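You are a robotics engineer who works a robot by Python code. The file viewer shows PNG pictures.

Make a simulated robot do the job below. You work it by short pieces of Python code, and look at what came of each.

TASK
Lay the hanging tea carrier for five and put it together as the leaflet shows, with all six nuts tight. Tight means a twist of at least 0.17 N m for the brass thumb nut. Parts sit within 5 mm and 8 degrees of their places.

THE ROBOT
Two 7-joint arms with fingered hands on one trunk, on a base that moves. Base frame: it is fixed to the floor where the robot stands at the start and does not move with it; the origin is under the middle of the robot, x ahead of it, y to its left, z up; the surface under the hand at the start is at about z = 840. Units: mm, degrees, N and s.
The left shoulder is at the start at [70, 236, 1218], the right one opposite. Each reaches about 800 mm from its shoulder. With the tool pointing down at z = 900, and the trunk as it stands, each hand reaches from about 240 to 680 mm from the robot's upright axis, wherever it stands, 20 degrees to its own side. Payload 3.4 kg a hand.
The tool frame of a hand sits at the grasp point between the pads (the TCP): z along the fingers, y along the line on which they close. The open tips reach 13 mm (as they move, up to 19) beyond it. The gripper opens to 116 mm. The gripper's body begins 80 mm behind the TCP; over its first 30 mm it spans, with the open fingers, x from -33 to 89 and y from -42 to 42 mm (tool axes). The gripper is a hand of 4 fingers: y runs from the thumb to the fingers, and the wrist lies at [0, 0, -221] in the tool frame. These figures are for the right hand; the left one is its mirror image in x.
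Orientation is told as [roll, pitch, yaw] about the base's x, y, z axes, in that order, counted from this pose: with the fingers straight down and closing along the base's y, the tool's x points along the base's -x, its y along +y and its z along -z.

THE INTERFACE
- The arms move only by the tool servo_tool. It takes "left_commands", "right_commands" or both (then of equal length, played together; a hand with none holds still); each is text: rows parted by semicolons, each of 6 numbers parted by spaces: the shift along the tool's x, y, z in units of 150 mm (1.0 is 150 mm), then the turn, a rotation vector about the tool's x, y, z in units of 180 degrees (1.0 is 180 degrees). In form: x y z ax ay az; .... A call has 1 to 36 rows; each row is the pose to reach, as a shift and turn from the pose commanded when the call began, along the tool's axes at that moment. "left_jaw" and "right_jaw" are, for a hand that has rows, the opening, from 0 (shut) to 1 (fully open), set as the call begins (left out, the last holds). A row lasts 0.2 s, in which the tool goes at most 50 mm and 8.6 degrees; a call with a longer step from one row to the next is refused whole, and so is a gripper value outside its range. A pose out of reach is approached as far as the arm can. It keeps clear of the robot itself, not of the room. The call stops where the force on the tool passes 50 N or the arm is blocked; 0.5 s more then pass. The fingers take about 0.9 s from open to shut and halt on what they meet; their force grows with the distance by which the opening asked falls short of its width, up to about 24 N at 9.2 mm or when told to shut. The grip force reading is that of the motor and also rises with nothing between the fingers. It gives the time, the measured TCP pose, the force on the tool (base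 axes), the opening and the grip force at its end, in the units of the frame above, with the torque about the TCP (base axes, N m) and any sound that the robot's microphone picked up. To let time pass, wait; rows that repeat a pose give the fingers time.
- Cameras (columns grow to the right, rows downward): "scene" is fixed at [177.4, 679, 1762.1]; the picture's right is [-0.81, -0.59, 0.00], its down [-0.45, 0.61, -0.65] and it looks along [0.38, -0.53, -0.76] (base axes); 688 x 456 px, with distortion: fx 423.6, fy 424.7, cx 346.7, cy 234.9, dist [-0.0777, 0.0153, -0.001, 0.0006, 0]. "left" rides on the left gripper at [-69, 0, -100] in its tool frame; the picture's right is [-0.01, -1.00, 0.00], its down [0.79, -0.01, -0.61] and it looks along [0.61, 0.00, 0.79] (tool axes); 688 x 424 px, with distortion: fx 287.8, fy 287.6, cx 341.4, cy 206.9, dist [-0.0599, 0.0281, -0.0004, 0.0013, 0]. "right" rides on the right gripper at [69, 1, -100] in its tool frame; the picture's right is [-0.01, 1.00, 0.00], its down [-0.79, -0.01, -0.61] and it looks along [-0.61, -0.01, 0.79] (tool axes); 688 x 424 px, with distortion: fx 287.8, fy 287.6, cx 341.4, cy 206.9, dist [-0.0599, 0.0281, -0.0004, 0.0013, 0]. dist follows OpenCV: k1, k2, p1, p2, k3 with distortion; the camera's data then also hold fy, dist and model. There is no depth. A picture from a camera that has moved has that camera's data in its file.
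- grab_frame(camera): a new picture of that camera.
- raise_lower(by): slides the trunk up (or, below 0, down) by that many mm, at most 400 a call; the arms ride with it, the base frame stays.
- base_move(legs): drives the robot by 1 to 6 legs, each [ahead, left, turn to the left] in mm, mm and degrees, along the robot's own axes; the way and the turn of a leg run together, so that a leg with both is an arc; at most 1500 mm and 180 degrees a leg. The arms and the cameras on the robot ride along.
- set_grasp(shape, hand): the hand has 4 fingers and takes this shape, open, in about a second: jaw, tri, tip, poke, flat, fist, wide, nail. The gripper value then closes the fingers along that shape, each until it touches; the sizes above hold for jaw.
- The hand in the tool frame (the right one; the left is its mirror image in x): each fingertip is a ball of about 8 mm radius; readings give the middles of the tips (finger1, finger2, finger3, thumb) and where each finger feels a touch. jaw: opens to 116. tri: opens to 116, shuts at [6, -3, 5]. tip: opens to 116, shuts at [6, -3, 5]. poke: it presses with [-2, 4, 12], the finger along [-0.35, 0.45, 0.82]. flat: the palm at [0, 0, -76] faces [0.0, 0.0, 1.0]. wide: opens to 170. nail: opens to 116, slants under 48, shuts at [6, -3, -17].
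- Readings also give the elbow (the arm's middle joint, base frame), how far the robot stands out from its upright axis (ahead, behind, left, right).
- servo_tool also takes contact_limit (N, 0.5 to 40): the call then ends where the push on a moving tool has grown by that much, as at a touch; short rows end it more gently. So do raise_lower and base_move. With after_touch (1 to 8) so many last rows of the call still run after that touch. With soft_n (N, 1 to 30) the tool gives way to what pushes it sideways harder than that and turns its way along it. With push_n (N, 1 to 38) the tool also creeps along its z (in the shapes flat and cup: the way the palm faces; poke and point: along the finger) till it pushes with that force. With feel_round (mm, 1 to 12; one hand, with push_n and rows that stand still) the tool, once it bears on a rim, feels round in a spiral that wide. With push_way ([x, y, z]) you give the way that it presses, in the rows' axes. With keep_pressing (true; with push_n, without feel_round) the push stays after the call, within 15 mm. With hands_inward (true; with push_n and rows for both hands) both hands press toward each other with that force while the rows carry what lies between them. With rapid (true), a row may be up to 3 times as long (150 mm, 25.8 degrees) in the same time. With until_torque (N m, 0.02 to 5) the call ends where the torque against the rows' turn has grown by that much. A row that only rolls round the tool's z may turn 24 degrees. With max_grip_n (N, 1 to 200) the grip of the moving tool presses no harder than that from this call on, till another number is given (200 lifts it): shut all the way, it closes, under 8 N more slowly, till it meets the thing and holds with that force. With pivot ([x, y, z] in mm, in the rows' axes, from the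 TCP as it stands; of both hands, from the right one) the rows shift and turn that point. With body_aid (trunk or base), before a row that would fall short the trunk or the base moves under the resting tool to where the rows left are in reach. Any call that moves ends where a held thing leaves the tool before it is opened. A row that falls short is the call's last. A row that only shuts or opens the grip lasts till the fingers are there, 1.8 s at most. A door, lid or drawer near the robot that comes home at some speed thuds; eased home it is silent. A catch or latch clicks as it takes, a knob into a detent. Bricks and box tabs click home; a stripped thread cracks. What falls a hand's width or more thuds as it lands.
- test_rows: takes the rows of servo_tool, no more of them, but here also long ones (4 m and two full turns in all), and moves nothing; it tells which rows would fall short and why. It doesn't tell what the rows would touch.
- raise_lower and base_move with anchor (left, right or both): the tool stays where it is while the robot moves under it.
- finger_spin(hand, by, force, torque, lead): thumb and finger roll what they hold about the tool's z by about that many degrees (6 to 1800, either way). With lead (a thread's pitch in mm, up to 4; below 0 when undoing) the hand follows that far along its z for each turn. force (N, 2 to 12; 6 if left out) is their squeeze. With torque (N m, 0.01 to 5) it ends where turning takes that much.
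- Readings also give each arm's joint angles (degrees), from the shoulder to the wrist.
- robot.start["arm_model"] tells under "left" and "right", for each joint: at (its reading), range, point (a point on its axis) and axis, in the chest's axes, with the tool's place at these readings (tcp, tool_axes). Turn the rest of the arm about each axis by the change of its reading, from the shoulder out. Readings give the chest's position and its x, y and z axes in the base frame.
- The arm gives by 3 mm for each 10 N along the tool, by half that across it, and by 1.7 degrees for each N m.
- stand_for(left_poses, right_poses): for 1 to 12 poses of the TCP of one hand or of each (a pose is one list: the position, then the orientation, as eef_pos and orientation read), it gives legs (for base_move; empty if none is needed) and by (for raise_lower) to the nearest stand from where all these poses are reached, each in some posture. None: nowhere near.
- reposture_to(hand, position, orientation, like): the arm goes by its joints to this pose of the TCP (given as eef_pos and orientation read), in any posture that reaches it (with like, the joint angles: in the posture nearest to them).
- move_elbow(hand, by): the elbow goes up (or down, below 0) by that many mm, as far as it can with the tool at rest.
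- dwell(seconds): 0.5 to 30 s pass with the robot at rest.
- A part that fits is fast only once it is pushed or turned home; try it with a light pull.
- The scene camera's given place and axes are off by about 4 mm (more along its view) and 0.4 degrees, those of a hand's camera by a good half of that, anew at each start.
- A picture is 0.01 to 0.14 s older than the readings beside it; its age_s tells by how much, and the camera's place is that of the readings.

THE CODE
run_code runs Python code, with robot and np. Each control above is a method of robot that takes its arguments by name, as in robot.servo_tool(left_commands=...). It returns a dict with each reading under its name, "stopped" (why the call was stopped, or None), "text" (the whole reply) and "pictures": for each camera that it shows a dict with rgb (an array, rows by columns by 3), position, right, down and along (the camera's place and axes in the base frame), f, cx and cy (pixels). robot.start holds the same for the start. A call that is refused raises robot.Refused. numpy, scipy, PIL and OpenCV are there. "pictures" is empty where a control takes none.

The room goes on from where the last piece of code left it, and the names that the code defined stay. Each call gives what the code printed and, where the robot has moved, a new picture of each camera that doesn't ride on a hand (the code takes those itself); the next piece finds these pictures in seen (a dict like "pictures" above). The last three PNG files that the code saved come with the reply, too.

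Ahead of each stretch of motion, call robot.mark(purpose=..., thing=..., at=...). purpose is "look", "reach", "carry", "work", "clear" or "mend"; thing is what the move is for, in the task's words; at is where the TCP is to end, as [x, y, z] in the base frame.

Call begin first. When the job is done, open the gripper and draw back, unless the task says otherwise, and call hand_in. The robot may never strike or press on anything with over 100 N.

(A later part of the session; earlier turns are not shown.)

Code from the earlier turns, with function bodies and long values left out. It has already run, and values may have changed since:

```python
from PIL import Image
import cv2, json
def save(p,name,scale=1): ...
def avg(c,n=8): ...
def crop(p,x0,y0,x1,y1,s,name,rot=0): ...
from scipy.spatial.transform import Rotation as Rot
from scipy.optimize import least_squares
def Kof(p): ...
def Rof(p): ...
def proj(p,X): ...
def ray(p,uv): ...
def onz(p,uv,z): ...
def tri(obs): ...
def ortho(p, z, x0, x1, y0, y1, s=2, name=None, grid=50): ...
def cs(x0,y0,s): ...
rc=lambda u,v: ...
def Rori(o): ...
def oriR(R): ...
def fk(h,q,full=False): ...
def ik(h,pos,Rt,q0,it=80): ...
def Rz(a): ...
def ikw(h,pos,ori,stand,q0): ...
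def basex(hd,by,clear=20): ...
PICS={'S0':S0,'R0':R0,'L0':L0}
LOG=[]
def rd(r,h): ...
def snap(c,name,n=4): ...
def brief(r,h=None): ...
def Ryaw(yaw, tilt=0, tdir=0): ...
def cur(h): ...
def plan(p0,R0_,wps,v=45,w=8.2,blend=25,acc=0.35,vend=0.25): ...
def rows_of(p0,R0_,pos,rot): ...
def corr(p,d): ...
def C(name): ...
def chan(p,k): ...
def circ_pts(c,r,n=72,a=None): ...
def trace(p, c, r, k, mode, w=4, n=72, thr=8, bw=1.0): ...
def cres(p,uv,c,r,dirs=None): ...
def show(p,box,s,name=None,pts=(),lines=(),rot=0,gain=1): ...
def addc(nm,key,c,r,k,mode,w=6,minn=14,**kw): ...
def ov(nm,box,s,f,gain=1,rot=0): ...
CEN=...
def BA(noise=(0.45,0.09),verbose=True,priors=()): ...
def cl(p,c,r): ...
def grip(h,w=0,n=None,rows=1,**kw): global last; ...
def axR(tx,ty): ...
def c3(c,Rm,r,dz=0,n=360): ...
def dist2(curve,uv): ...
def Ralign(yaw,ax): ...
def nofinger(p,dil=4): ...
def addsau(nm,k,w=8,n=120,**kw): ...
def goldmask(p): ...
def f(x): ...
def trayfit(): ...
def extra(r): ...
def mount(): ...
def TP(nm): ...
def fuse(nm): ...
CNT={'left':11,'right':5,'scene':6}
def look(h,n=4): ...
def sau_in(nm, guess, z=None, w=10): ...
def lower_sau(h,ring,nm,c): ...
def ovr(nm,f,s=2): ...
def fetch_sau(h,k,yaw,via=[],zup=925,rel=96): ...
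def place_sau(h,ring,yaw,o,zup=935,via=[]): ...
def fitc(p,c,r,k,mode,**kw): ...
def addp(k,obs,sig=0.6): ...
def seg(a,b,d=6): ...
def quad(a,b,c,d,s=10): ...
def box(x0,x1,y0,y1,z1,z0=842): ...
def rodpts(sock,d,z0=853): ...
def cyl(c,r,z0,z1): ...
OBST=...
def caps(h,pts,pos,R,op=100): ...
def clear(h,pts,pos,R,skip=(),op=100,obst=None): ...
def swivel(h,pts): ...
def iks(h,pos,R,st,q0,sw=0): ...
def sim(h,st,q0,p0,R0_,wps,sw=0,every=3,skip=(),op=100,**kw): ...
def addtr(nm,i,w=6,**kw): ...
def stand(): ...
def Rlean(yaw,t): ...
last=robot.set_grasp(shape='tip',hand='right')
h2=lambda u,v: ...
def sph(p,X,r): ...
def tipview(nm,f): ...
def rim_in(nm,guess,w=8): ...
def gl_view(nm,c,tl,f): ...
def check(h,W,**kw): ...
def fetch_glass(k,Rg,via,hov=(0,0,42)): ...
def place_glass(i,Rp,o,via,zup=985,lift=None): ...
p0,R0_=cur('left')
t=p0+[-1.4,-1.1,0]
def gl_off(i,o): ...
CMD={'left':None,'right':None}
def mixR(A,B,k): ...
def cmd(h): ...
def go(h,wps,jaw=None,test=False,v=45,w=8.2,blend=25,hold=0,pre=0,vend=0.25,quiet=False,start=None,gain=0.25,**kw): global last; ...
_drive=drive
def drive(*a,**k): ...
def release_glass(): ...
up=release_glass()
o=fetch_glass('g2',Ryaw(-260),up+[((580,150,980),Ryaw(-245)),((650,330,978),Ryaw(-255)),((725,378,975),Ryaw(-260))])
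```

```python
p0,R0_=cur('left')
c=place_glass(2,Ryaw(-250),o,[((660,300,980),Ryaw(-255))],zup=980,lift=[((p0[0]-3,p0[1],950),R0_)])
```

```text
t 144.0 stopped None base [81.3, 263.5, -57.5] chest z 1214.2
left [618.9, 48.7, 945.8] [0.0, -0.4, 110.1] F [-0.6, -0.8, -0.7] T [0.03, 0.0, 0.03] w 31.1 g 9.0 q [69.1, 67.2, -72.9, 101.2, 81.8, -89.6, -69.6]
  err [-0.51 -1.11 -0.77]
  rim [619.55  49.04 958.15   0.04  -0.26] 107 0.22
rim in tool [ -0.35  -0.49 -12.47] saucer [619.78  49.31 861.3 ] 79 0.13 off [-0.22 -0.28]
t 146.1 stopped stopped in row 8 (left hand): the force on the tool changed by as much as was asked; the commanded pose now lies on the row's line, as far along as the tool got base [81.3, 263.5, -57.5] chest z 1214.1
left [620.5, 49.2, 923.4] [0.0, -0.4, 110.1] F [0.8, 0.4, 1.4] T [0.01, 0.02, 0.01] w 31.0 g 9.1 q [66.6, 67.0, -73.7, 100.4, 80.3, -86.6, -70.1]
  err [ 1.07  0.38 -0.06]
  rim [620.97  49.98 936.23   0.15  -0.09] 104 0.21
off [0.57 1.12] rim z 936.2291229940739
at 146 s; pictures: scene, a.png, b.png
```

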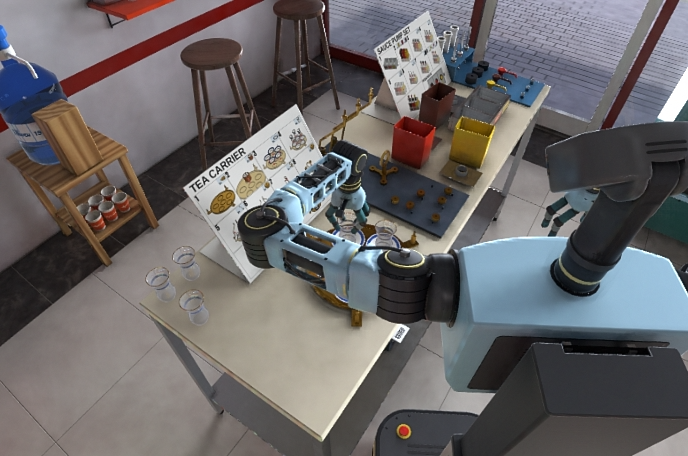

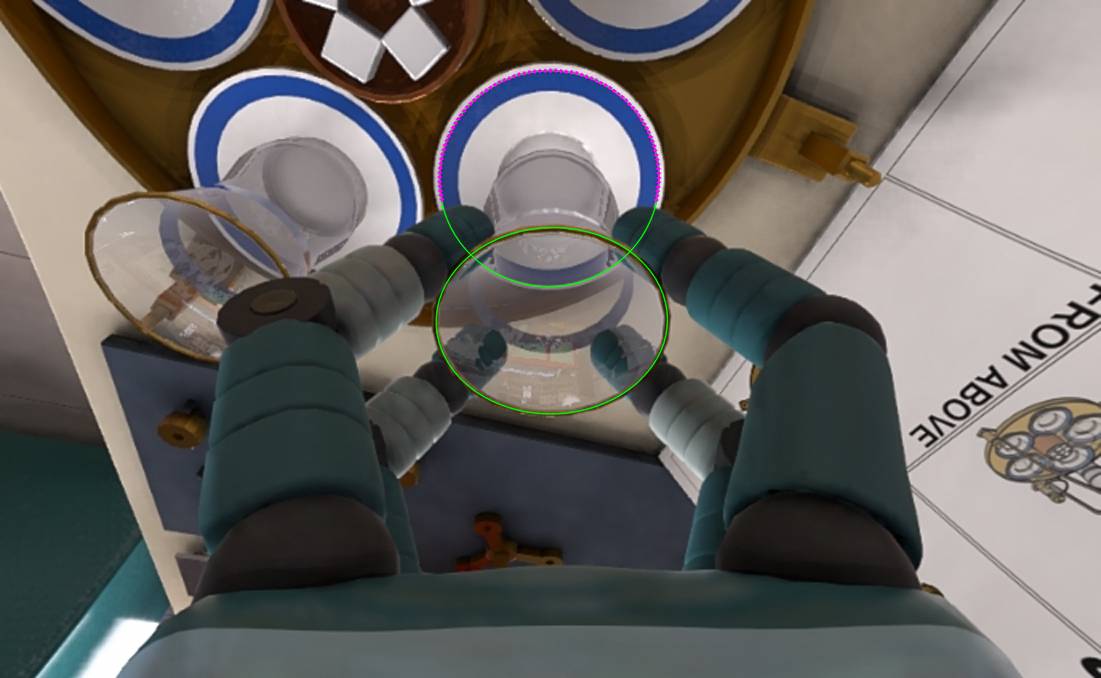

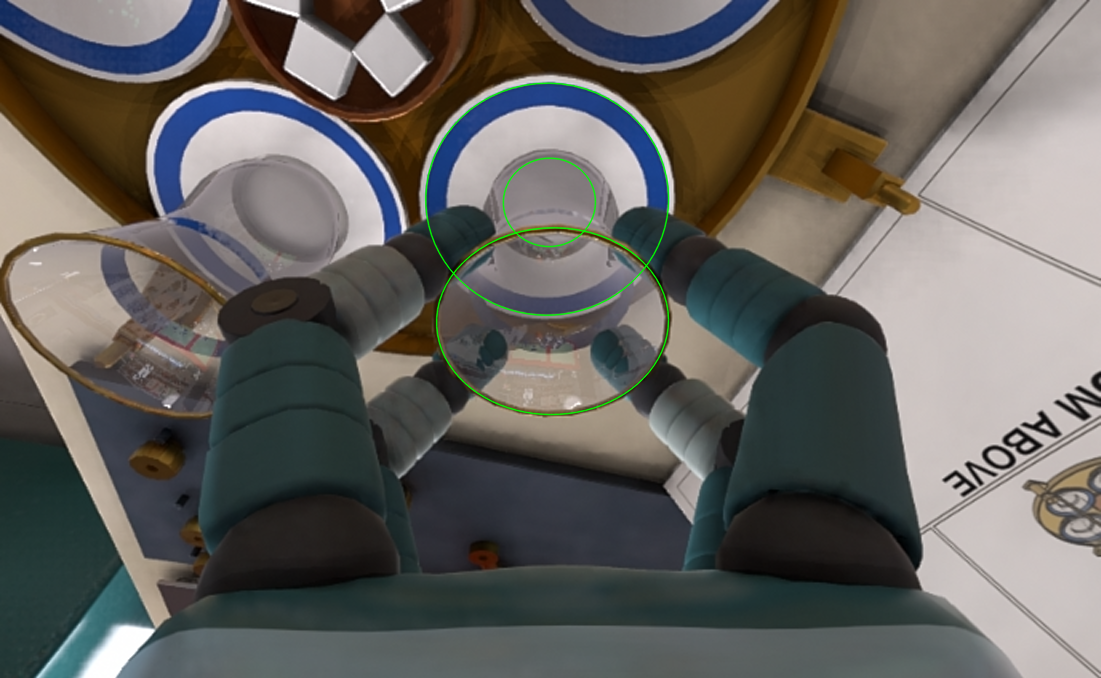

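```python
def place_glass(i,Rp,o,via,zup=985,lift=None):
    h='left'; s=CEN['t%d'%i]; t=np.r_[s,935.5]-Rp@o; p0,R0_=cur(h)
    W=(lift or [((p0[0],p0[1],zup-15),R0_)])+via+[((t[0],t[1],zup),Rp),(t+[0,0,22],Rp)]; check(h,W+[(t,Rp)],v=40,w=7)
    robot.mark(purpose='carry',thing='tea glass',at=t.tolist())
    go(h,W,v=40,w=7)
    nm=look(h); tp,Rt=TP(nm); c,tl=rim_in(nm,tp+Rt@o)
    if c is None: gl_view(nm,c,tl,'a.png'); return None
    p=C(nm); m=nofinger(PICS[nm]); cs_,r,uv,e=fitc(p,(*s,861.3),45.3,'blue','down',w=8,thr=25,n=150,mask=m,fixr=True)
    show(p,(0,0,688,424),1.6,'a.png',lines=[cl(p,cs_,45.3),cl(p,c,28)],pts=[uv])
    print('rim in tool',Rt.T@(c-tp),'saucer',cs_,len(uv),round(e,2),'off',c[:2]-cs_[:2])
    if len(uv)<25 or np.linalg.norm(cs_[:2]-s)>3.5 or np.linalg.norm(Rt.T@(c-tp)-o)>2.5: print('check'); return None
    t=np.r_[(cs_[:2]+s)/2,935.5]-Rp@(Rt.T@(c-tp))
    go(h,[(t+[0,0,13],Rp),(t-[0,0,4],Rp)],v=5,blend=2,start=(tp,Rt),contact_limit=2.5)
    nm=look(h); tp,Rt=TP(nm); c,tl=rim_in(nm,tp+Rt@o); p=C(nm); m=nofinger(PICS[nm])
    cs_,r,uv,e=fitc(p,(*s,861.3),45.3,'blue','down',w=8,thr=25,n=150,mask=m,fixr=True)
    show(p,(0,0,688,424),1.6,'b.png',lines=[cl(p,cs_,45.3),cl(p,c,28),cl(p,(*c[:2],c[2]-84.2),18)]); print('off',c[:2]-cs_[:2],'rim z',c[2]); return c
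up=release_glass()
o=fetch_glass('g3',Ryaw(-255),up+[((650,300,980),Ryaw(-252)),((750,450,975),Ryaw(-255))])
if o is not None and 24<last['left_grip_width']<36:
    p0,R0_=cur('left')
    c=place_glass(0,Ryaw(-235),o,[((640,330,980),Ryaw(-248)),((530,185,980),Ryaw(-240))],zup=975,lift=[((p0[0]-3,p0[1],950),R0_)])
```

```text
t 147.3 stopped None base [81.3, 263.5, -57.5] chest z 1214.2
left [620.4, 49.5, 923.5] [0.0, -0.4, 110.1] F [-0.3, -1.1, -0.4] T [0.04, -0.02, -0.02] w 63.6 g 0.1 q [66.6, 67.0, -73.7, 100.4, 80.2, -86.6, -70.0]
  tips [[-19.3, 40.0, 4.9], [19.1, 40.0, 4.3], [18.8, -40.3, 4.2], [-18.5, -40.0, 4.8]] {}
t 150.7 stopped None base [81.3, 263.5, -57.5] chest z 1214.5
left [771.9, 462.9, 957.1] [0.3, 0.1, 105.2] F [0.0, -0.1, 0.6] T [-0.03, 0.02, 0.03] w 63.5 g 0.1 q [68.9, 117.0, -87.6, 82.0, 102.3, -75.2, -143.8]
  err [ 1.88 -0.22  0.1 ]
  rim [770.58 463.34 925.37  -0.27  -0.43] 117 0.14
t 152.8 stopped None base [81.3, 263.5, -57.5] chest z 1214.5
left [770.5, 463.4, 913.2] [-0.2, -0.2, 104.6] F [-0.2, 0.7, 0.4] T [-0.02, -0.02, -0.02] w 63.5 g 0.0 q [68.6, 114.8, -94.9, 81.4, 102.9, -67.5, -144.1]
  err [-0.08  0.06 -0.67]
  rim [770.81 462.98 926.72  -0.36  -0.14] 111 0.22
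off [-0.06 -0.46  1.49]
t 154.8 stopped None base [81.3, 263.5, -57.5] chest z 1214.4
left [770.4, 463.2, 912.8] [-0.2, -0.2, 104.5] F [0.4, 0.3, -1.0] T [0.01, -0.01, -0.01] w 30.0 g 6.1 q [68.6, 114.8, -94.9, 81.5, 102.9, -67.4, -144.1]
  tips [[-19.1, 20.6, 3.6], [18.3, 21.0, 3.9], [19.3, -21.9, 3.7], [-18.5, -22.4, 3.7]] {'left_touch': [[-15.2, 16.6, 2.0], [13.5, 17.7, 3.1], [14.6, -17.1, 2.6], [-14.4, -18.7, 3.7]]}
  rim [771.09 463.07 926.97  -0.83  -0.1 ] 110 0.22
rim in tool [  0.17  -0.33 -13.63]
t 159.3 stopped None base [81.3, 263.5, -57.5] chest z 1217.0
left [459.2, 91.8, 945.0] [-0.2, 0.1, 124.7] F [-0.8, -0.7, -1.4] T [0.02, 0.04, 0.01] w 27.8 g 8.5 q [60.3, 69.8, -69.7, 134.7, 77.2, -91.5, -24.9]
  err [-1.01  0.63  1.13]
  rim [460.    92.17 958.74  -1.01  -0.53] 100 0.18
rim in tool [  0.43  -0.46 -14.02] saucer [461.45  90.48 861.3 ] 76 0.13 off [-1.45  1.69]
t 161.5 stopped stopped in row 8 (left hand): the force on the tool changed by as much as was asked; the commanded pose now lies on the row's line, as far along as the tool got base [81.3, 263.5, -57.5] chest z 1216.6
left [458.7, 91.7, 920.1] [-0.2, -0.1, 125.2] F [-0.7, -0.8, -0.4] T [0.04, 0.04, 0.02] w 27.7 g 8.7 q [59.0, 69.4, -73.3, 133.3, 73.5, -88.2, -24.8]
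  err [-1.69  0.76  0.04]
  rim [459.68  91.76 935.38  -0.61  -0.24] 103 0.2
off [-0.74  1.07] rim z 935.3761891477918
at 161 s; pictures: scene, a.png, b.png
```

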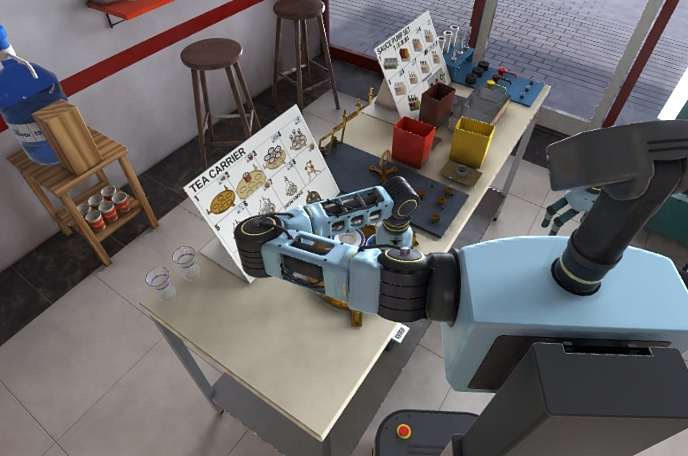

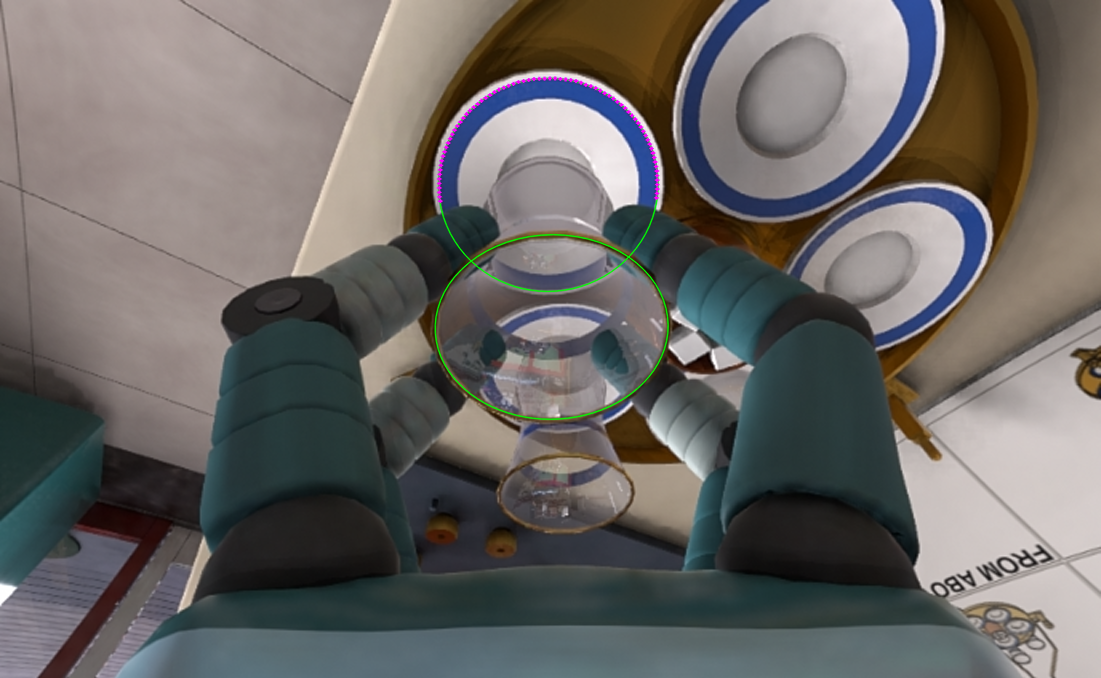

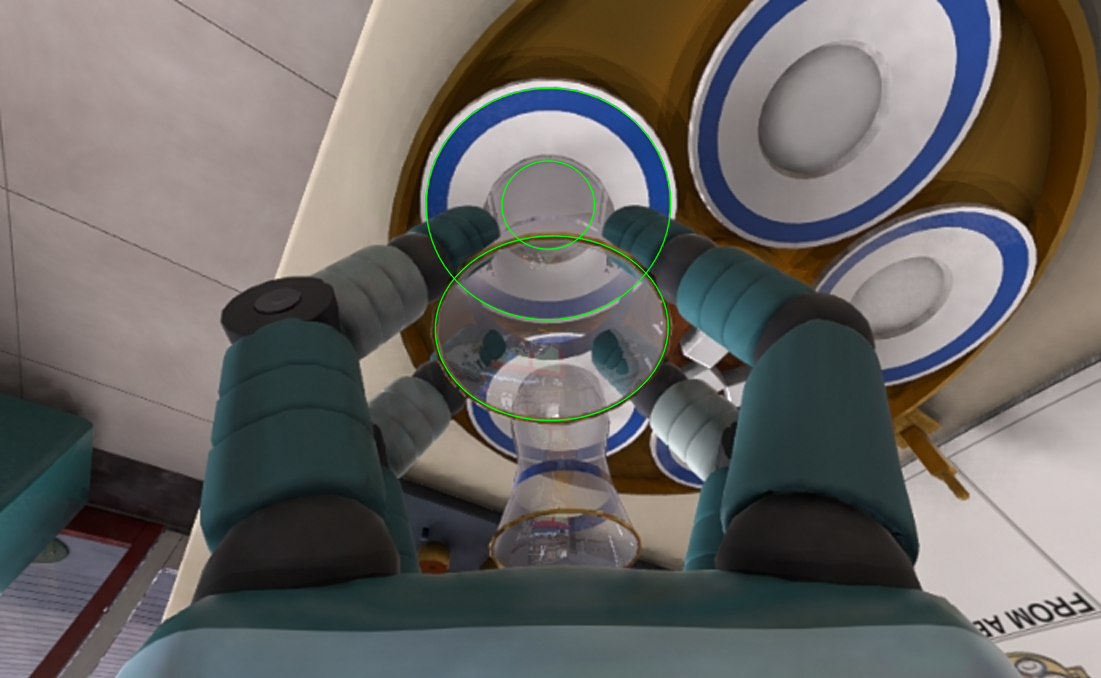

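```python
for k,i in [('g1',1),('g2',2),('g3',0)]: OBST[k]=cyl(CEN['t%d'%i],28,850,936)
R4g=Ryaw(-262,10,13); R5g=Ryaw(-265,10,-15)
p0,R0_=cur('left'); g4=np.r_[CEN['g4'],915]; g5=np.r_[CEN['g5'],915]
V4=[((530,185,980),Ryaw(-240)),((650,330,980),Ryaw(-252,3,13)),((860,462,975),R4g)]
q=sim('left',stand(),last['left_joint angles'],p0,R0_,[((p0[0],p0[1],975),R0_)]+V4+[(g4+[-3,0,42],R4g),(g4,R4g)],every=3,skip=('g4','g3'),op=64)
t=np.r_[CEN['t3'],922]; R4p=Rz(15)@R4g; print()
q=sim('left',stand(),q,g4,R4g,[(g4+[-3,0,35],R4g),((770,455,975),R4g),((650,330,975),Rz(8)@R4g),((*t[:2],975),R4p),(t,R4p)],every=3,skip=('g4',),op=40)
OBST['g4']=cyl(CEN['t3'],28,850,936); print()
q=sim('left',stand(),q,t,R4p,[((*t[:2],975),R4p),((680,340,975),Ryaw(-255,10,10)),((780,400,972),R5g),((870,398,970),R5g),(g5+[-3,4,42],R5g),(g5,R5g)],every=2,skip=('g5',),op=64)
t=np.r_[CEN['t4'],922]; R5p=Rz(65)@R5g; print()
q=sim('left',stand(),q,g5,R5g,[(g5+[-3,8,25],R5g),((770,420,955),R5g),((650,350,970),Rz(25)@R5g),((*t[:2],975),R5p),(t,R5p)],every=2,skip=('g5',),op=40)
```

```text
0 [459.  92. 935.] 125 [ 79.  70. -91. 133.  79. -84. -24.] e 0.0 sw 0 [ 589.  364. 1193.] [(32, 'pot', 'dist'), (51, 'g1', 'dist')]
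3 [508. 157. 978.] 122 [ 83.  90. -87. 139.  87. -87. -43.] e 0.0 sw 1 [ 562.  456. 1215.] [(80, 'pot', 'dist'), (84, 'g1', 'dist')]
6 [588. 255. 980.] 114 [ 90. 114. -94. 135.  86. -88. -78.] e 0.0 sw 1 [ 491.  544. 1215.] [(118, 'pot', 'dist'), (149, 'g2', 'dist')]
9 [676. 346. 979.] 107 [  90.  123.  -93.  119.   85.  -86. -110.] e 0.0 sw 1 [ 457.  568. 1216.] [(79, 'leaf1', 'dist'), (84, 'leaf1s', 'dist')]
12 [783. 414. 977.] 102 [  93.  116.  -95.   91.   83.  -83. -135.] e 0.0 sw 1 [ 486.  548. 1209.] [(53, 'g5', 'dist'), (72, 'leaf1', 'prox')]
15 [884. 468. 951.] 98 [ 121.   99. -123.   50.   84.  -76. -161.] e 0.0 sw 0 [ 544.  485. 1194.] [(35, 'g5', 'dist'), (87, 'leaf1', 'back')]
17 [889. 469. 915.] 98 [ 136.   97. -147.   45.   91.  -70. -163.] e 0.3 sw 8 [ 552.  473. 1189.] [(31, 'g5', 'dist'), (87, 'leaf1', 'wrist')]

0 [887. 469. 930.] 98 [ 136.   99. -139.   47.   84.  -74. -162.] e 0.1 sw 1 [ 548.  478. 1186.] [(28, 'g5', 'dist'), (87, 'leaf1', 'back')]
3 [788. 457. 971.] 98 [  95.  120.  -97.   90.   81.  -80. -144.] e 0.2 sw 0 [ 468.  561. 1204.] [(66, 'g5', 'dist'), (111, 'leaf1', 'prox')]
6 [693. 375. 975.] 103 [  93.  127.  -96.  119.   77.  -84. -116.] e 0.0 sw 0 [ 440.  577. 1206.] [(82, 'leaf1', 'dist'), (87, 'leaf1s', 'dist')]
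9 [637. 265. 975.] 109 [ 94. 112. -98. 130.  76. -89. -85.] e 0.0 sw 0 [ 500.  536. 1208.] [(120, 'leaf1', 'dist'), (125, 'leaf1s', 'dist')]
12 [614. 151. 958.] 113 [ 65.  86. -72. 122.  76. -90. -63.] e 0.0 sw 1 [ 571.  436. 1205.] [(40, 'g2', 'dist'), (53, 'pot', 'dist')]
14 [614. 150. 922.] 113 [ 41.  83. -54. 120.  71. -88. -63.] e 0.0 sw 0 [ 571.  433. 1186.] [(23, 'pot', 'dist'), (38, 'g2', 'dist')]

0 [614. 150. 937.] 113 [ 43.  84. -53. 121.  73. -89. -63.] e 0.0 sw 0 [ 571.  435. 1190.] [(6, 'g4', 'dist'), (26, 'pot', 'dist')]
2 [628. 191. 975.] 111 [ 94.  95. -99. 125.  78. -90. -71.] e 0.3 sw 1 [ 551.  476. 1213.] [(20, 'g4', 'dist'), (78, 'g2', 'dist')]
4 [656. 272. 975.] 108 [ 94. 113. -98. 127.  76. -87. -90.] e 0.0 sw 0 [ 496.  540. 1208.] [(61, 'g4', 'dist'), (94, 'leaf1', 'dist')]
6 [694. 348. 975.] 104 [  94.  124.  -97.  120.   78.  -83. -112.] e 0.0 sw -1 [ 453.  570. 1205.] [(64, 'leaf1', 'dist'), (69, 'leaf1s', 'dist')]
8 [768. 392. 972.] 96 [  95.  120.  -97.   99.   83.  -79. -136.] e 0.0 sw -1 [ 471.  559. 1203.] [(50, 'leaf1', 'dist'), (51, 'leaf1s', 'dist')]
10 [852. 398. 970.] 95 [  97.  104. -100.   71.   88.  -77. -150.] e 0.1 sw 1 [ 528.  508. 1207.] [(42, 'leaf1', 'back'), (47, 'leaf1s', 'back')]
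12 [888. 387. 926.] 95 [ 132.   92. -146.   53.   97.  -68. -157.] e 0.0 sw 12 [ 559.  461. 1203.] [(16, 'leaf1s', 'back'), (17, 'leaf1', 'back')]
13 [889. 386. 915.] 95 [ 127.   90. -147.   51.  102.  -65. -158.] e 0.1 sw 18 [ 562.  456. 1207.] [(16, 'leaf1s', 'back'), (17, 'leaf1', 'back')]

0 [886. 391. 929.] 95 [ 131.   94. -142.   54.   94.  -70. -157.] e 0.0 sw 9 [ 556.  466. 1199.] [(20, 'leaf1', 'back'), (20, 'leaf1s', 'back')]
2 [823. 408. 948.] 95 [ 103.  111. -106.   80.   84.  -76. -147.] e 0.0 sw 0 [ 504.  532. 1193.] [(59, 'leaf1', 'dist'), (59, 'leaf1s', 'dist')]
4 [742. 404. 958.] 100 [  96.  125. -100.  105.   80.  -78. -131.] e 0.0 sw -1 [ 447.  573. 1197.] [(68, 'leaf1', 'dist'), (71, 'leaf1s', 'dist')]
6 [670. 362. 967.] 116 [  95.  130.  -99.  125.   76.  -83. -100.] e 0.0 sw -1 [ 427.  583. 1199.] [(93, 'leaf1', 'dist'), (98, 'leaf1s', 'dist')]
8 [613. 301. 971.] 131 [ 93. 123. -99. 137.  75. -88. -66.] e 0.1 sw 0 [ 457.  567. 1205.] [(85, 'g4', 'dist'), (137, 'leaf1', 'dist')]
10 [562. 234. 973.] 146 [  95.  106. -101.  142.   77.  -94.  -30.] e 0.2 sw 0 [ 521.  516. 1208.] [(43, 'g4', 'dist'), (97, 'pot', 'dist')]
12 [517. 177. 958.] 160 [ 73.  87. -82. 139.  79. -94.  -0.] e 0.2 sw 1 [ 569.  441. 1208.] [(35, 'g3', 'dist'), (50, 'g4', 'dist')]
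14 [517. 176. 922.] 160 [ 48.  85. -65. 137.  72. -91.   0.] e 0.0 sw 1 [ 570.  437. 1192.] [(11, 'g3', 'prox'), (23, 'pot', 'dist')]
at 161 s; pictures: none, as the robot has not moved
```

```python
up=release_glass()
R4g=Ryaw(-259,11,13); R4p=Rz(15)@R4g
o=fetch_glass('g4',R4g,up+[((535,180,980),Ryaw(-240)),((650,330,980),Ryaw(-250,3,13)),((860,462,975),R4g)],hov=(-3,0,42))
if o is not None and 22<last['left_grip_width']<38:
    p0,R0_=cur('left')
    c=place_glass(3,R4p,o,[((770,455,972),R4g),((660,330,975),Rz(8)@R4g)],zup=975,lift=[(p0+[-4,0,35],R0_)])
```

```text
t 162.6 stopped None base [81.3, 263.5, -57.5] chest z 1216.7
left [458.8, 91.8, 920.4] [-0.2, 0.0, 125.2] F [0.7, -0.6, -0.4] T [-0.02, 0.01, 0.02] w 64.2 g 0.0 q [59.0, 69.5, -73.3, 133.3, 73.5, -88.2, -24.7]
  tips [[-19.4, 40.3, 4.2], [19.4, 41.6, 5.0], [18.7, -40.4, 4.2], [-18.3, -41.3, 3.9]] {}
t 167.3 stopped None base [81.3, 263.5, -57.5] chest z 1219.8
left [882.5, 469.7, 956.0] [-10.7, -0.4, 101.2] F [-0.2, 0.5, 0.4] T [0.0, 0.0, 0.0] w 64.2 g 0.0 q [63.7, 99.8, -82.1, 54.0, 99.6, -68.0, -156.9]
  err [-3.22  1.02 -1.  ]
  rim [888.71 469.04 925.46  -0.49  -0.04] 120 0.11
t 168.8 stopped None base [81.3, 263.5, -57.5] chest z 1219.8
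left [887.0, 468.7, 914.7] [-10.7, -0.4, 101.2] F [0.1, 0.7, 0.6] T [-0.06, -0.01, -0.03] w 64.2 g 0.0 q [60.9, 95.4, -88.0, 49.2, 106.0, -61.5, -159.1]
  err [-0.78 -0.13  0.83]
  rim [889.43 468.64 925.75  -0.58  -0.04] 117 0.19
off [ 0.93 -0.67 -0.56]
t 171.5 stopped None base [81.3, 263.5, -57.5] chest z 1219.8
left [887.5, 468.8, 913.9] [-10.7, -0.4, 101.2] F [-0.2, 0.7, 0.3] T [-0.03, 0.02, 0.0] w 32.8 g 8.6 q [60.9, 95.4, -88.1, 49.2, 106.0, -61.4, -159.1]
  tips [[-19.2, 23.3, 3.8], [18.5, 23.2, 5.9], [19.4, -22.6, 3.4], [-18.9, -23.1, 4.6]] {'left_touch': [[-16.1, 18.5, 3.8], [16.6, 18.2, 3.4], [16.7, -17.5, 1.9], [-15.9, -17.8, 1.7]]}
  rim [887.62 468.3  926.94  -0.02  -1.28] 99 0.13
rim in tool [  0.63  -1.95 -12.73]
t 175.7 stopped None base [81.3, 263.5, -57.5] chest z 1217.4
left [613.5, 151.1, 945.1] [-11.2, -0.4, 116.0] F [0.4, 0.0, -1.7] T [0.01, 0.01, 0.0] w 31.9 g 9.1 q [53.8, 85.2, -63.1, 123.1, 73.1, -89.9, -58.3]
  err [-0.18 -0.09  0.47]
  rim [613.32 150.66 958.98   1.2   -1.96] 67 0.17
rim in tool [  0.13  -2.18 -13.65] saucer [613.92 150.4  861.3 ] 91 0.13 off [-0.61  0.27]
t 177.7 stopped stopped in row 7 (left hand): the force on the tool changed by as much as was asked; the commanded pose now lies on the row's line, as far along as the tool got base [81.3, 263.5, -57.5] chest z 1217.3
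left [615.3, 151.1, 924.7] [-11.2, -0.4, 116.0] F [-0.2, 0.9, -0.1] T [-0.02, 0.02, 0.02] w 32.1 g 9.0 q [51.6, 84.6, -64.5, 122.1, 70.8, -87.1, -58.1]
  err [1.26 0.34 0.02]
  rim [615.3  150.77 938.38   1.43  -2.78] 50 0.12
off [0.55 0.5 ] rim z 938.3761150868888
at 178 s; pictures: scene, a.png, b.png
```

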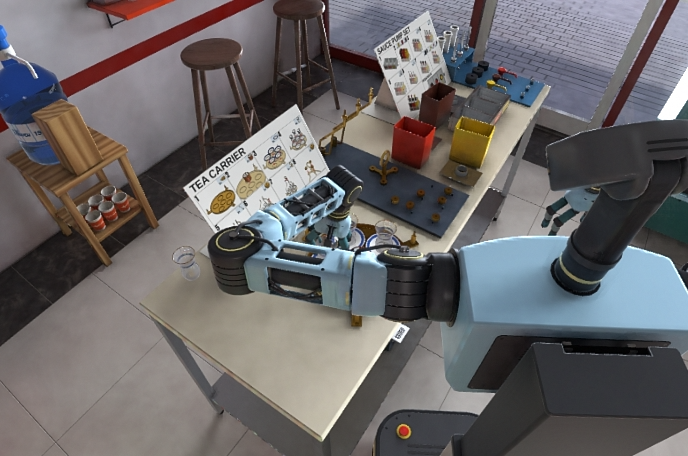

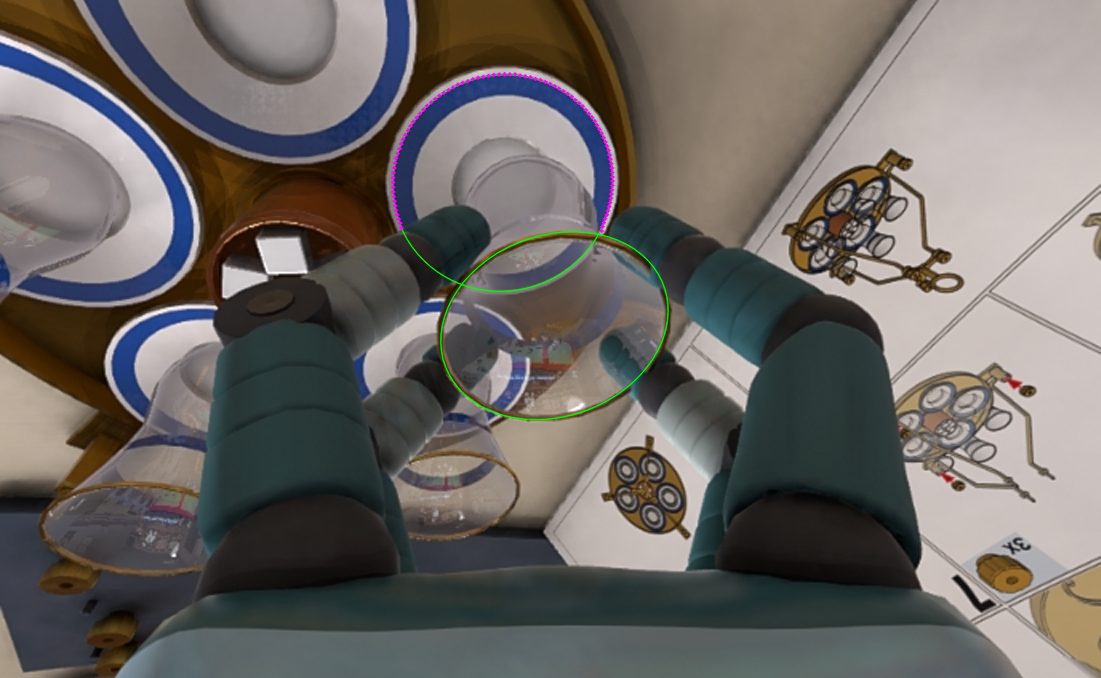

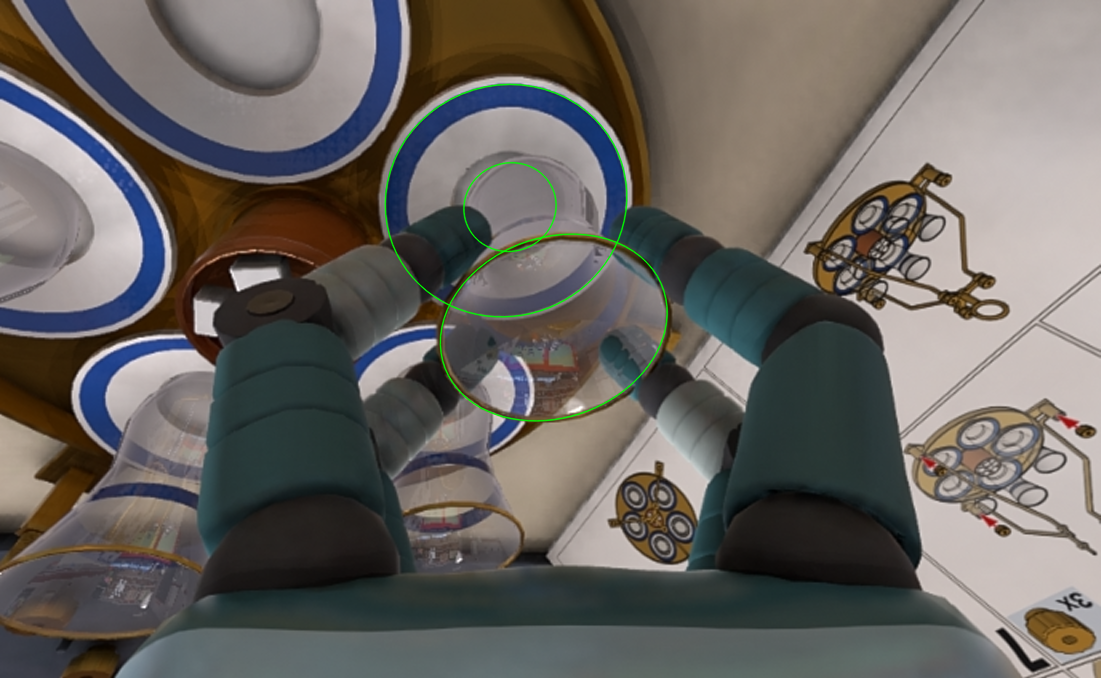

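```python
nm='L%d'%(CNT['left']-1); p=C(nm); prof=[(926.6,28),(902,21.7),(888,19.5),(868,22.9),(860,22.9),(852,21.7),(846,19.5),(842.5,17.5)]
def prof_lines(p,c,tl): return [proj(p,c3(c,axR(*tl),r,z-926.6)) for z,r in prof]
c,tl=rim_in(nm,c)
a=show(p,(260,70,440,280),4,lines=prof_lines(p,c,tl)[3:],gain=1.2); b=show(p,(260,70,440,280),4,gain=1.2)
nm0='L%d'%(CNT['left']-7); p0_=C(nm0); tp,Rt=TP(nm0); c0,tl0=rim_in(nm0,tp+Rt@[0,0,-13])
d=show(p0_,(260,70,440,280),4,lines=prof_lines(p0_,c0,[0,0])[3:],gain=1.2)
Image.fromarray(np.hstack([a,b,d])).save('a.png')
```

```text
rim [615.28 150.75 938.41   1.55  -2.88] 52 0.13
  rim [460.01  92.13 958.71  -0.99  -0.58] 101 0.18
at 178 s; pictures: none, as the robot has not moved
```

View /workdir/runs/start0/a.png

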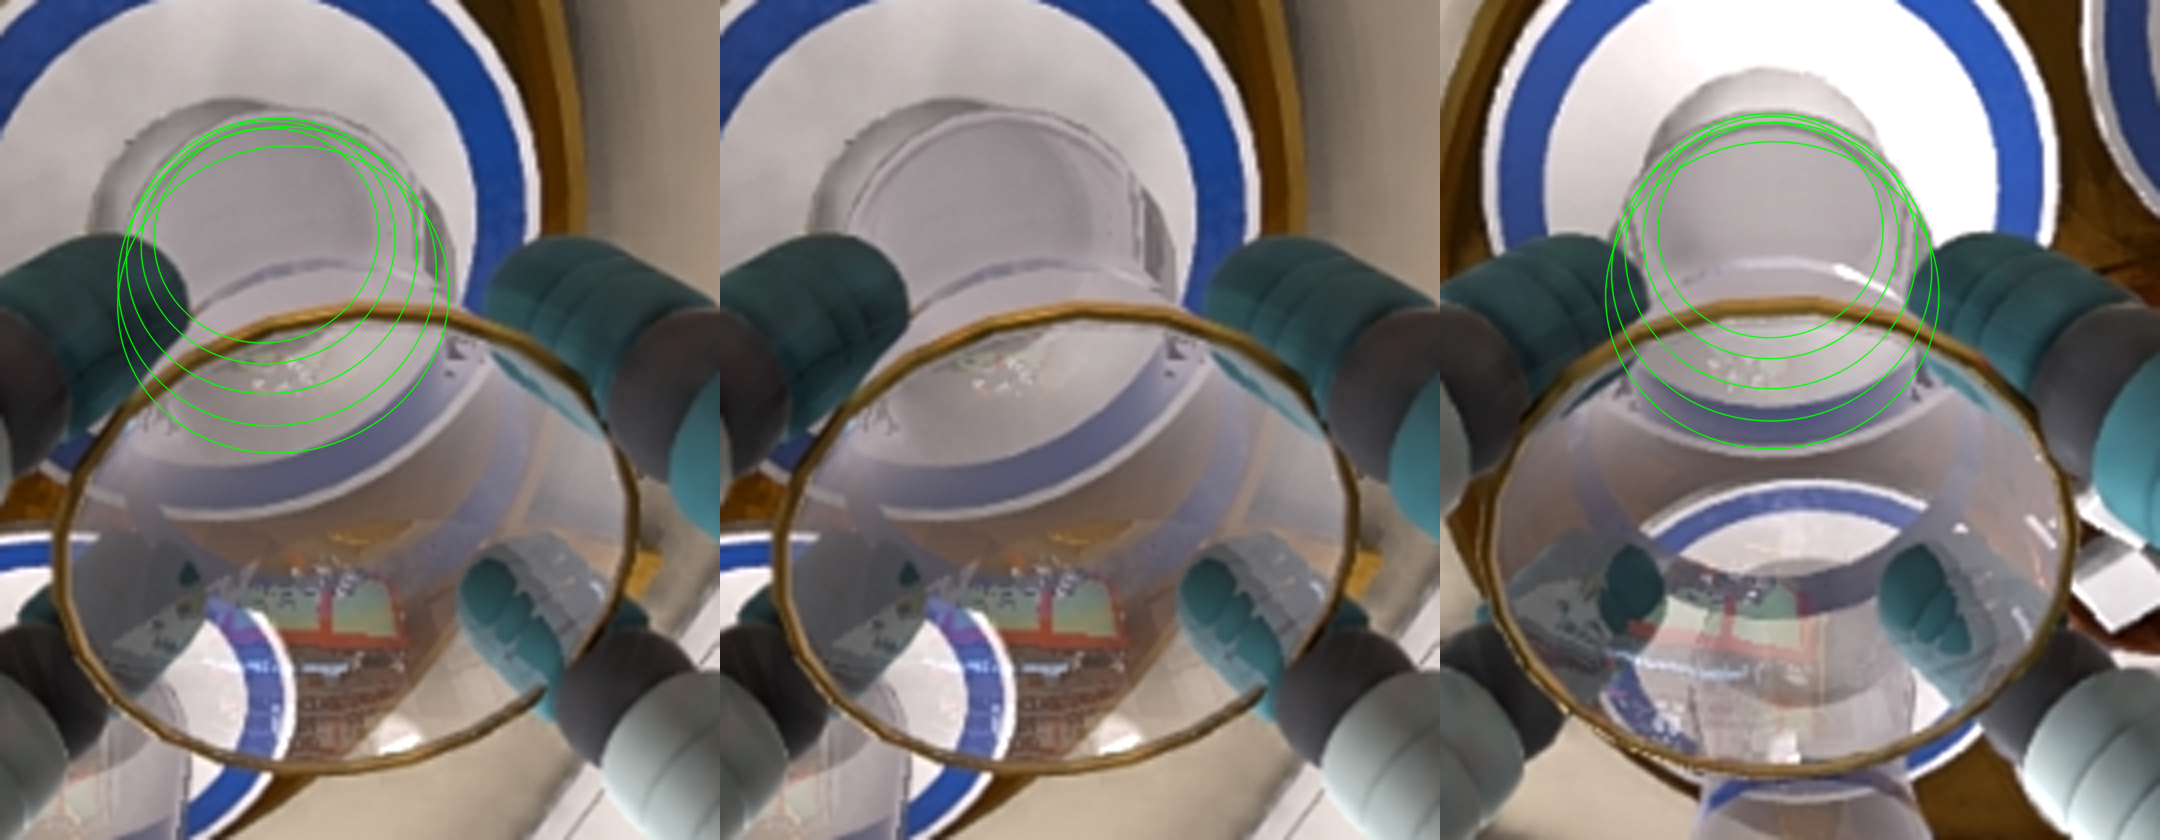

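```python
from scipy.interpolate import PchipInterpolator
PR=PchipInterpolator([z for z,r in prof][::-1],[r for z,r in prof][::-1])
def sil_d(p,c,tl,uv):
    D=[]
    for z in np.arange(842.5,876,3):
        poly=proj(p,c3(c,axR(*tl),float(PR(z)),z-926.6,n=60)).astype(np.float32)
        D.append([-cv2.pointPolygonTest(poly,(float(u[0]),float(u[1])),True) for u in uv])
    return np.min(D,0)
fa=cs(260,70,4); uv=np.array([fa(*u) for u in [(128,218),(160,152),(220,117),(290,106),(360,125),(420,177),(452,240)]])
s=least_squares(lambda x:sil_d(p,c,x,uv),tl,diff_step=1e-2); print(s.x,s.fun); ax=axR(*s.x)[:,2]; base=c-84.1*ax
cs_=fitc(p,(*CEN['t3'],861.3),45.3,'blue','down',w=8,thr=25,n=150,mask=nofinger(PICS[nm]),fixr=True)[0]
print('base',base,'saucer',cs_,'tilt',np.hypot(*s.x))
show(p,(260,70,440,280),4,'a.png',lines=prof_lines(p,c,s.x)[3:],gain=1.2);
```

```text
[ 3.4  -2.55] [ 0.25  1.33 -0.56 -0.94 -0.22  0.66  0.76]
base [619.02 155.75 854.54] saucer [614.76 150.27 861.3 ] tilt 4.25071437201704
at 178 s; pictures: a.png
```

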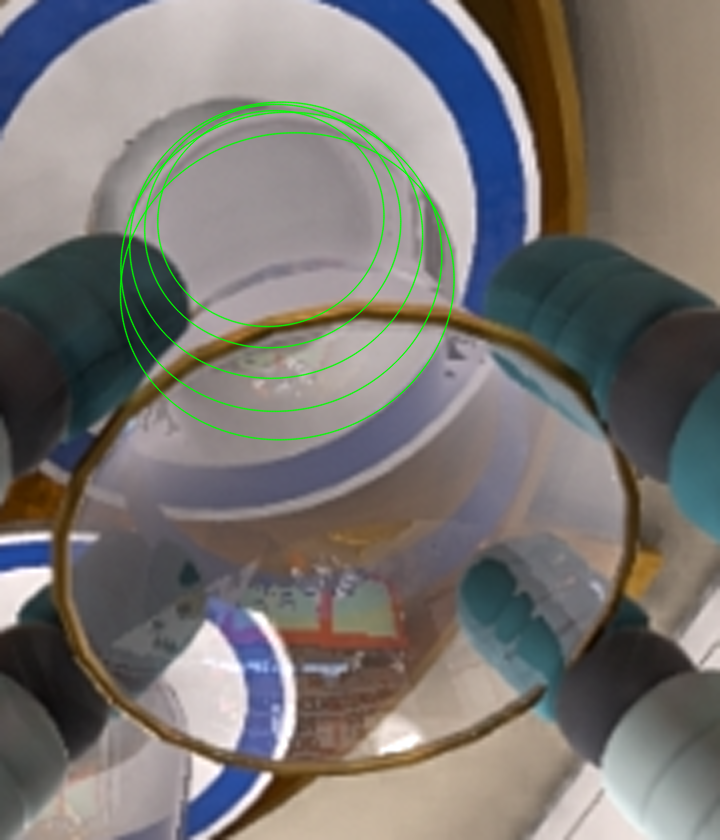

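```python
best=min(((np.sum(sil_d(p,c,(a,b),uv)**2),a,b) for a in np.arange(1,4.6,.25) for b in np.arange(-5.5,-1.9,.25))); print(best)
tl=np.array(best[1:]); ax=axR(*tl)[:,2]; print('base',c-84.1*ax)
tp,Rt=TP(nm); o=Rt.T@(c-tp); Rn=axR(*tl).T@Rt; t=np.r_[cs_[:2],935.5]-Rn@o; print(oriR(Rn),t,tp)
robot.mark(purpose='mend',thing='tea glass',at=t.tolist())
go('left',[(t+[0,0,5],Rn),(t-[0,0,4],Rn)],v=3,w=1.5,blend=2,start=(tp,Rt),contact_limit=2.5)
nm=look('left'); tp,Rt=TP(nm); c,tl=rim_in(nm,tp+Rt@o); p=C(nm)
cs_=fitc(p,(*CEN['t3'],861.3),45.3,'blue','down',w=8,thr=25,n=150,mask=nofinger(PICS[nm]),fixr=True)[0]; print(c,cs_)
show(p,(220,40,440,280),4,'a.png',lines=prof_lines(p,c,[0,0])[3:]+[cl(p,cs_,45.3)],gain=1.2);
```

```text
(np.float64(4.289525680521862), np.float64(3.5), np.float64(-2.5))
base [618.95 155.89 854.54]
[ -7.4    1.69 116.07] [614.44 150.41 921.68] [615.57 151.74 924.62]
t 179.8 stopped stopped in row 8 (left hand): the force on the tool changed by as much as was asked; the commanded pose now lies on the row's line, as far along as the tool got base [81.3, 263.5, -57.5] chest z 1217.3
left [613.7, 149.8, 921.9] [-7.3, 1.8, 116.1] F [0.3, 0.0, 0.4] T [0.02, 0.08, -0.01] w 32.1 g 9.2 q [50.7, 87.6, -64.4, 122.1, 73.9, -81.1, -60.1]
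  err [-0.74 -0.61 -0.03]
  rim [615.04 150.07 936.44  -1.02  -0.69] 88 0.17
[615.04 150.07 936.44] [613.94 149.84 861.3 ]
at 180 s; pictures: scene, a.png
```

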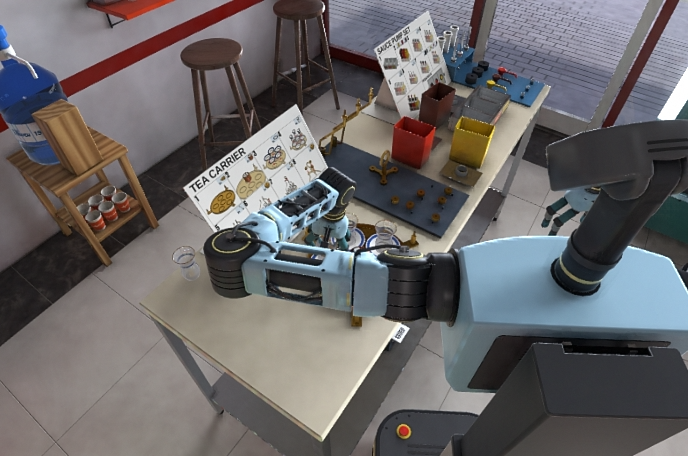

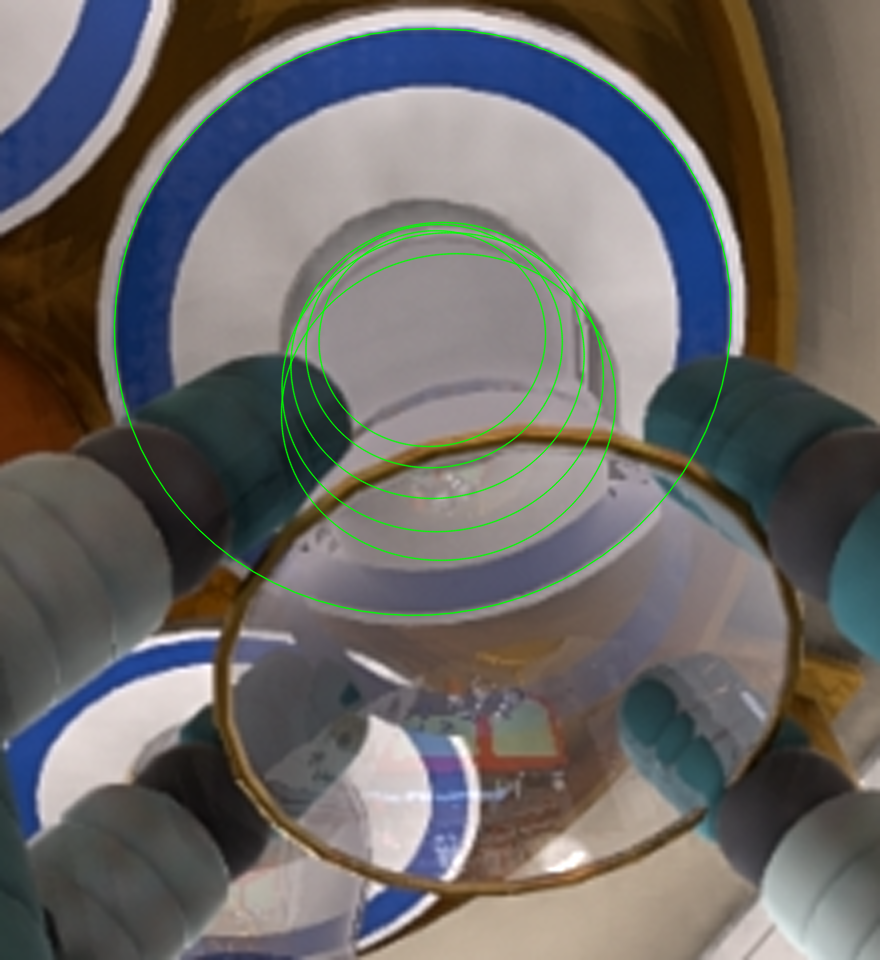

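```python
up=release_glass()
R5g=Ryaw(-265,8,-20)
o=fetch_glass('g5',R5g,up+[((680,340,975),Ryaw(-255,8,10)),((780,402,972),R5g),((870,400,970),R5g)],hov=(-3,5,42))
if o is not None and 22<last['left_grip_width']<38:
    p0,R0_=cur('left'); R5p=Ryaw(-165,5.5,80); t=np.r_[CEN['t4'],935.5]-R5p@o
    W=[(p0+[-3,8,25],R0_),((770,420,955),Rz(10)@R5g),((640,350,970),Rz(45)@R5g),((560,250,975),Rz(80)@R5g),((t[0],t[1],975),R5p),(t+[0,0,22],R5p)]
    check('left',W+[(t,R5p)],v=40,w=7); robot.mark(purpose='carry',thing='tea glass',at=t.tolist())
    go('left',W,v=40,w=7)
    nm=look('left'); tp,Rt=TP(nm); c,tl=rim_in(nm,tp+Rt@o); p=C(nm)
    cs_=fitc(p,(*CEN['t4'],861.3),45.3,'blue','down',w=8,thr=25,n=150,mask=nofinger(PICS[nm]),fixr=True)[0]; print(c,cs_)
    Image.fromarray(np.hstack([show(p,(260,70,440,280),4,lines=prof_lines(p,c,[0,0])[3:],gain=1.2),show(p,(260,70,440,280),4,gain=1.2)])).save('c.png')
```

```text
t 180.9 stopped None base [81.3, 263.5, -57.5] chest z 1217.4
left [613.5, 149.8, 922.1] [-7.3, 1.9, 116.1] F [-0.3, 0.1, 0.3] T [-0.03, 0.0, 0.02] w 63.0 g 0.1 q [50.7, 87.7, -64.4, 122.1, 73.8, -81.1, -60.1]
  tips [[-18.9, 39.0, 4.4], [18.6, 40.1, 5.1], [19.8, -40.0, 3.9], [-19.3, -40.2, 3.6]] {}
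t 184.1 stopped None base [81.2, 263.5, -57.5] chest z 1215.9
left [886.3, 393.2, 958.0] [-7.0, 3.7, 94.7] F [-0.3, -0.1, -0.8] T [0.03, 0.01, -0.01] w 63.0 g 0.1 q [58.1, 92.9, -70.0, 52.0, 99.5, -73.7, -159.0]
  err [0.18 2.14 1.  ]
  rim [889.68 385.91 926.37  -0.28  -0.13] 120 0.13
t 185.7 stopped None base [81.3, 263.5, -57.5] chest z 1215.9
left [888.6, 387.1, 915.2] [-7.3, 3.3, 94.8] F [-0.8, -0.8, -0.4] T [-0.02, -0.02, -0.02] w 63.0 g 0.1 q [54.1, 89.3, -73.2, 49.2, 103.0, -67.2, -159.5]
  err [-0.43  0.95  0.37]
  rim [890.36 386.16 926.57  -0.46   0.08] 118 0.2
off [ 0.2  -0.72  0.05]
t 188.5 stopped None base [81.3, 263.5, -57.5] chest z 1215.9
left [888.2, 387.7, 915.2] [-7.3, 3.3, 94.8] F [-0.2, 0.4, -0.2] T [0.02, -0.03, 0.0] w 31.4 g 8.5 q [54.0, 89.5, -73.2, 49.6, 103.0, -67.2, -159.2]
  tips [[-19.6, 22.7, 3.8], [18.9, 22.3, 4.1], [19.0, -22.5, 4.0], [-19.3, -22.4, 4.4]] {'left_touch': [[-15.3, 18.4, 3.6], [15.8, 18.5, 3.8], [16.3, -18.1, 2.5], [-18.1, -17.3, 2.7]]}
  rim [888.26 386.47 927.49  -0.4   -1.09] 102 0.1
rim in tool [  1.58  -1.03 -12.6 ]
t 193.6 stopped None base [81.3, 263.5, -57.5] chest z 1220.1
left [516.8, 173.3, 943.6] [-5.1, 2.5, -165.3] F [0.5, -0.1, -1.0] T [-0.03, 0.0, 0.01] w 31.9 g 9.0 q [40.4, 89.3, -52.8, 137.4, 80.9, -87.4, 30.8]
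  err [ 0.68 -2.89 -1.21]
  rim [517.58 174.45 957.46   0.14   0.1 ] 102 0.22
[517.58 174.45 957.46] [518.44 176.53 861.3 ]
at 194 s; pictures: scene, a.png, b.png, c.png
```

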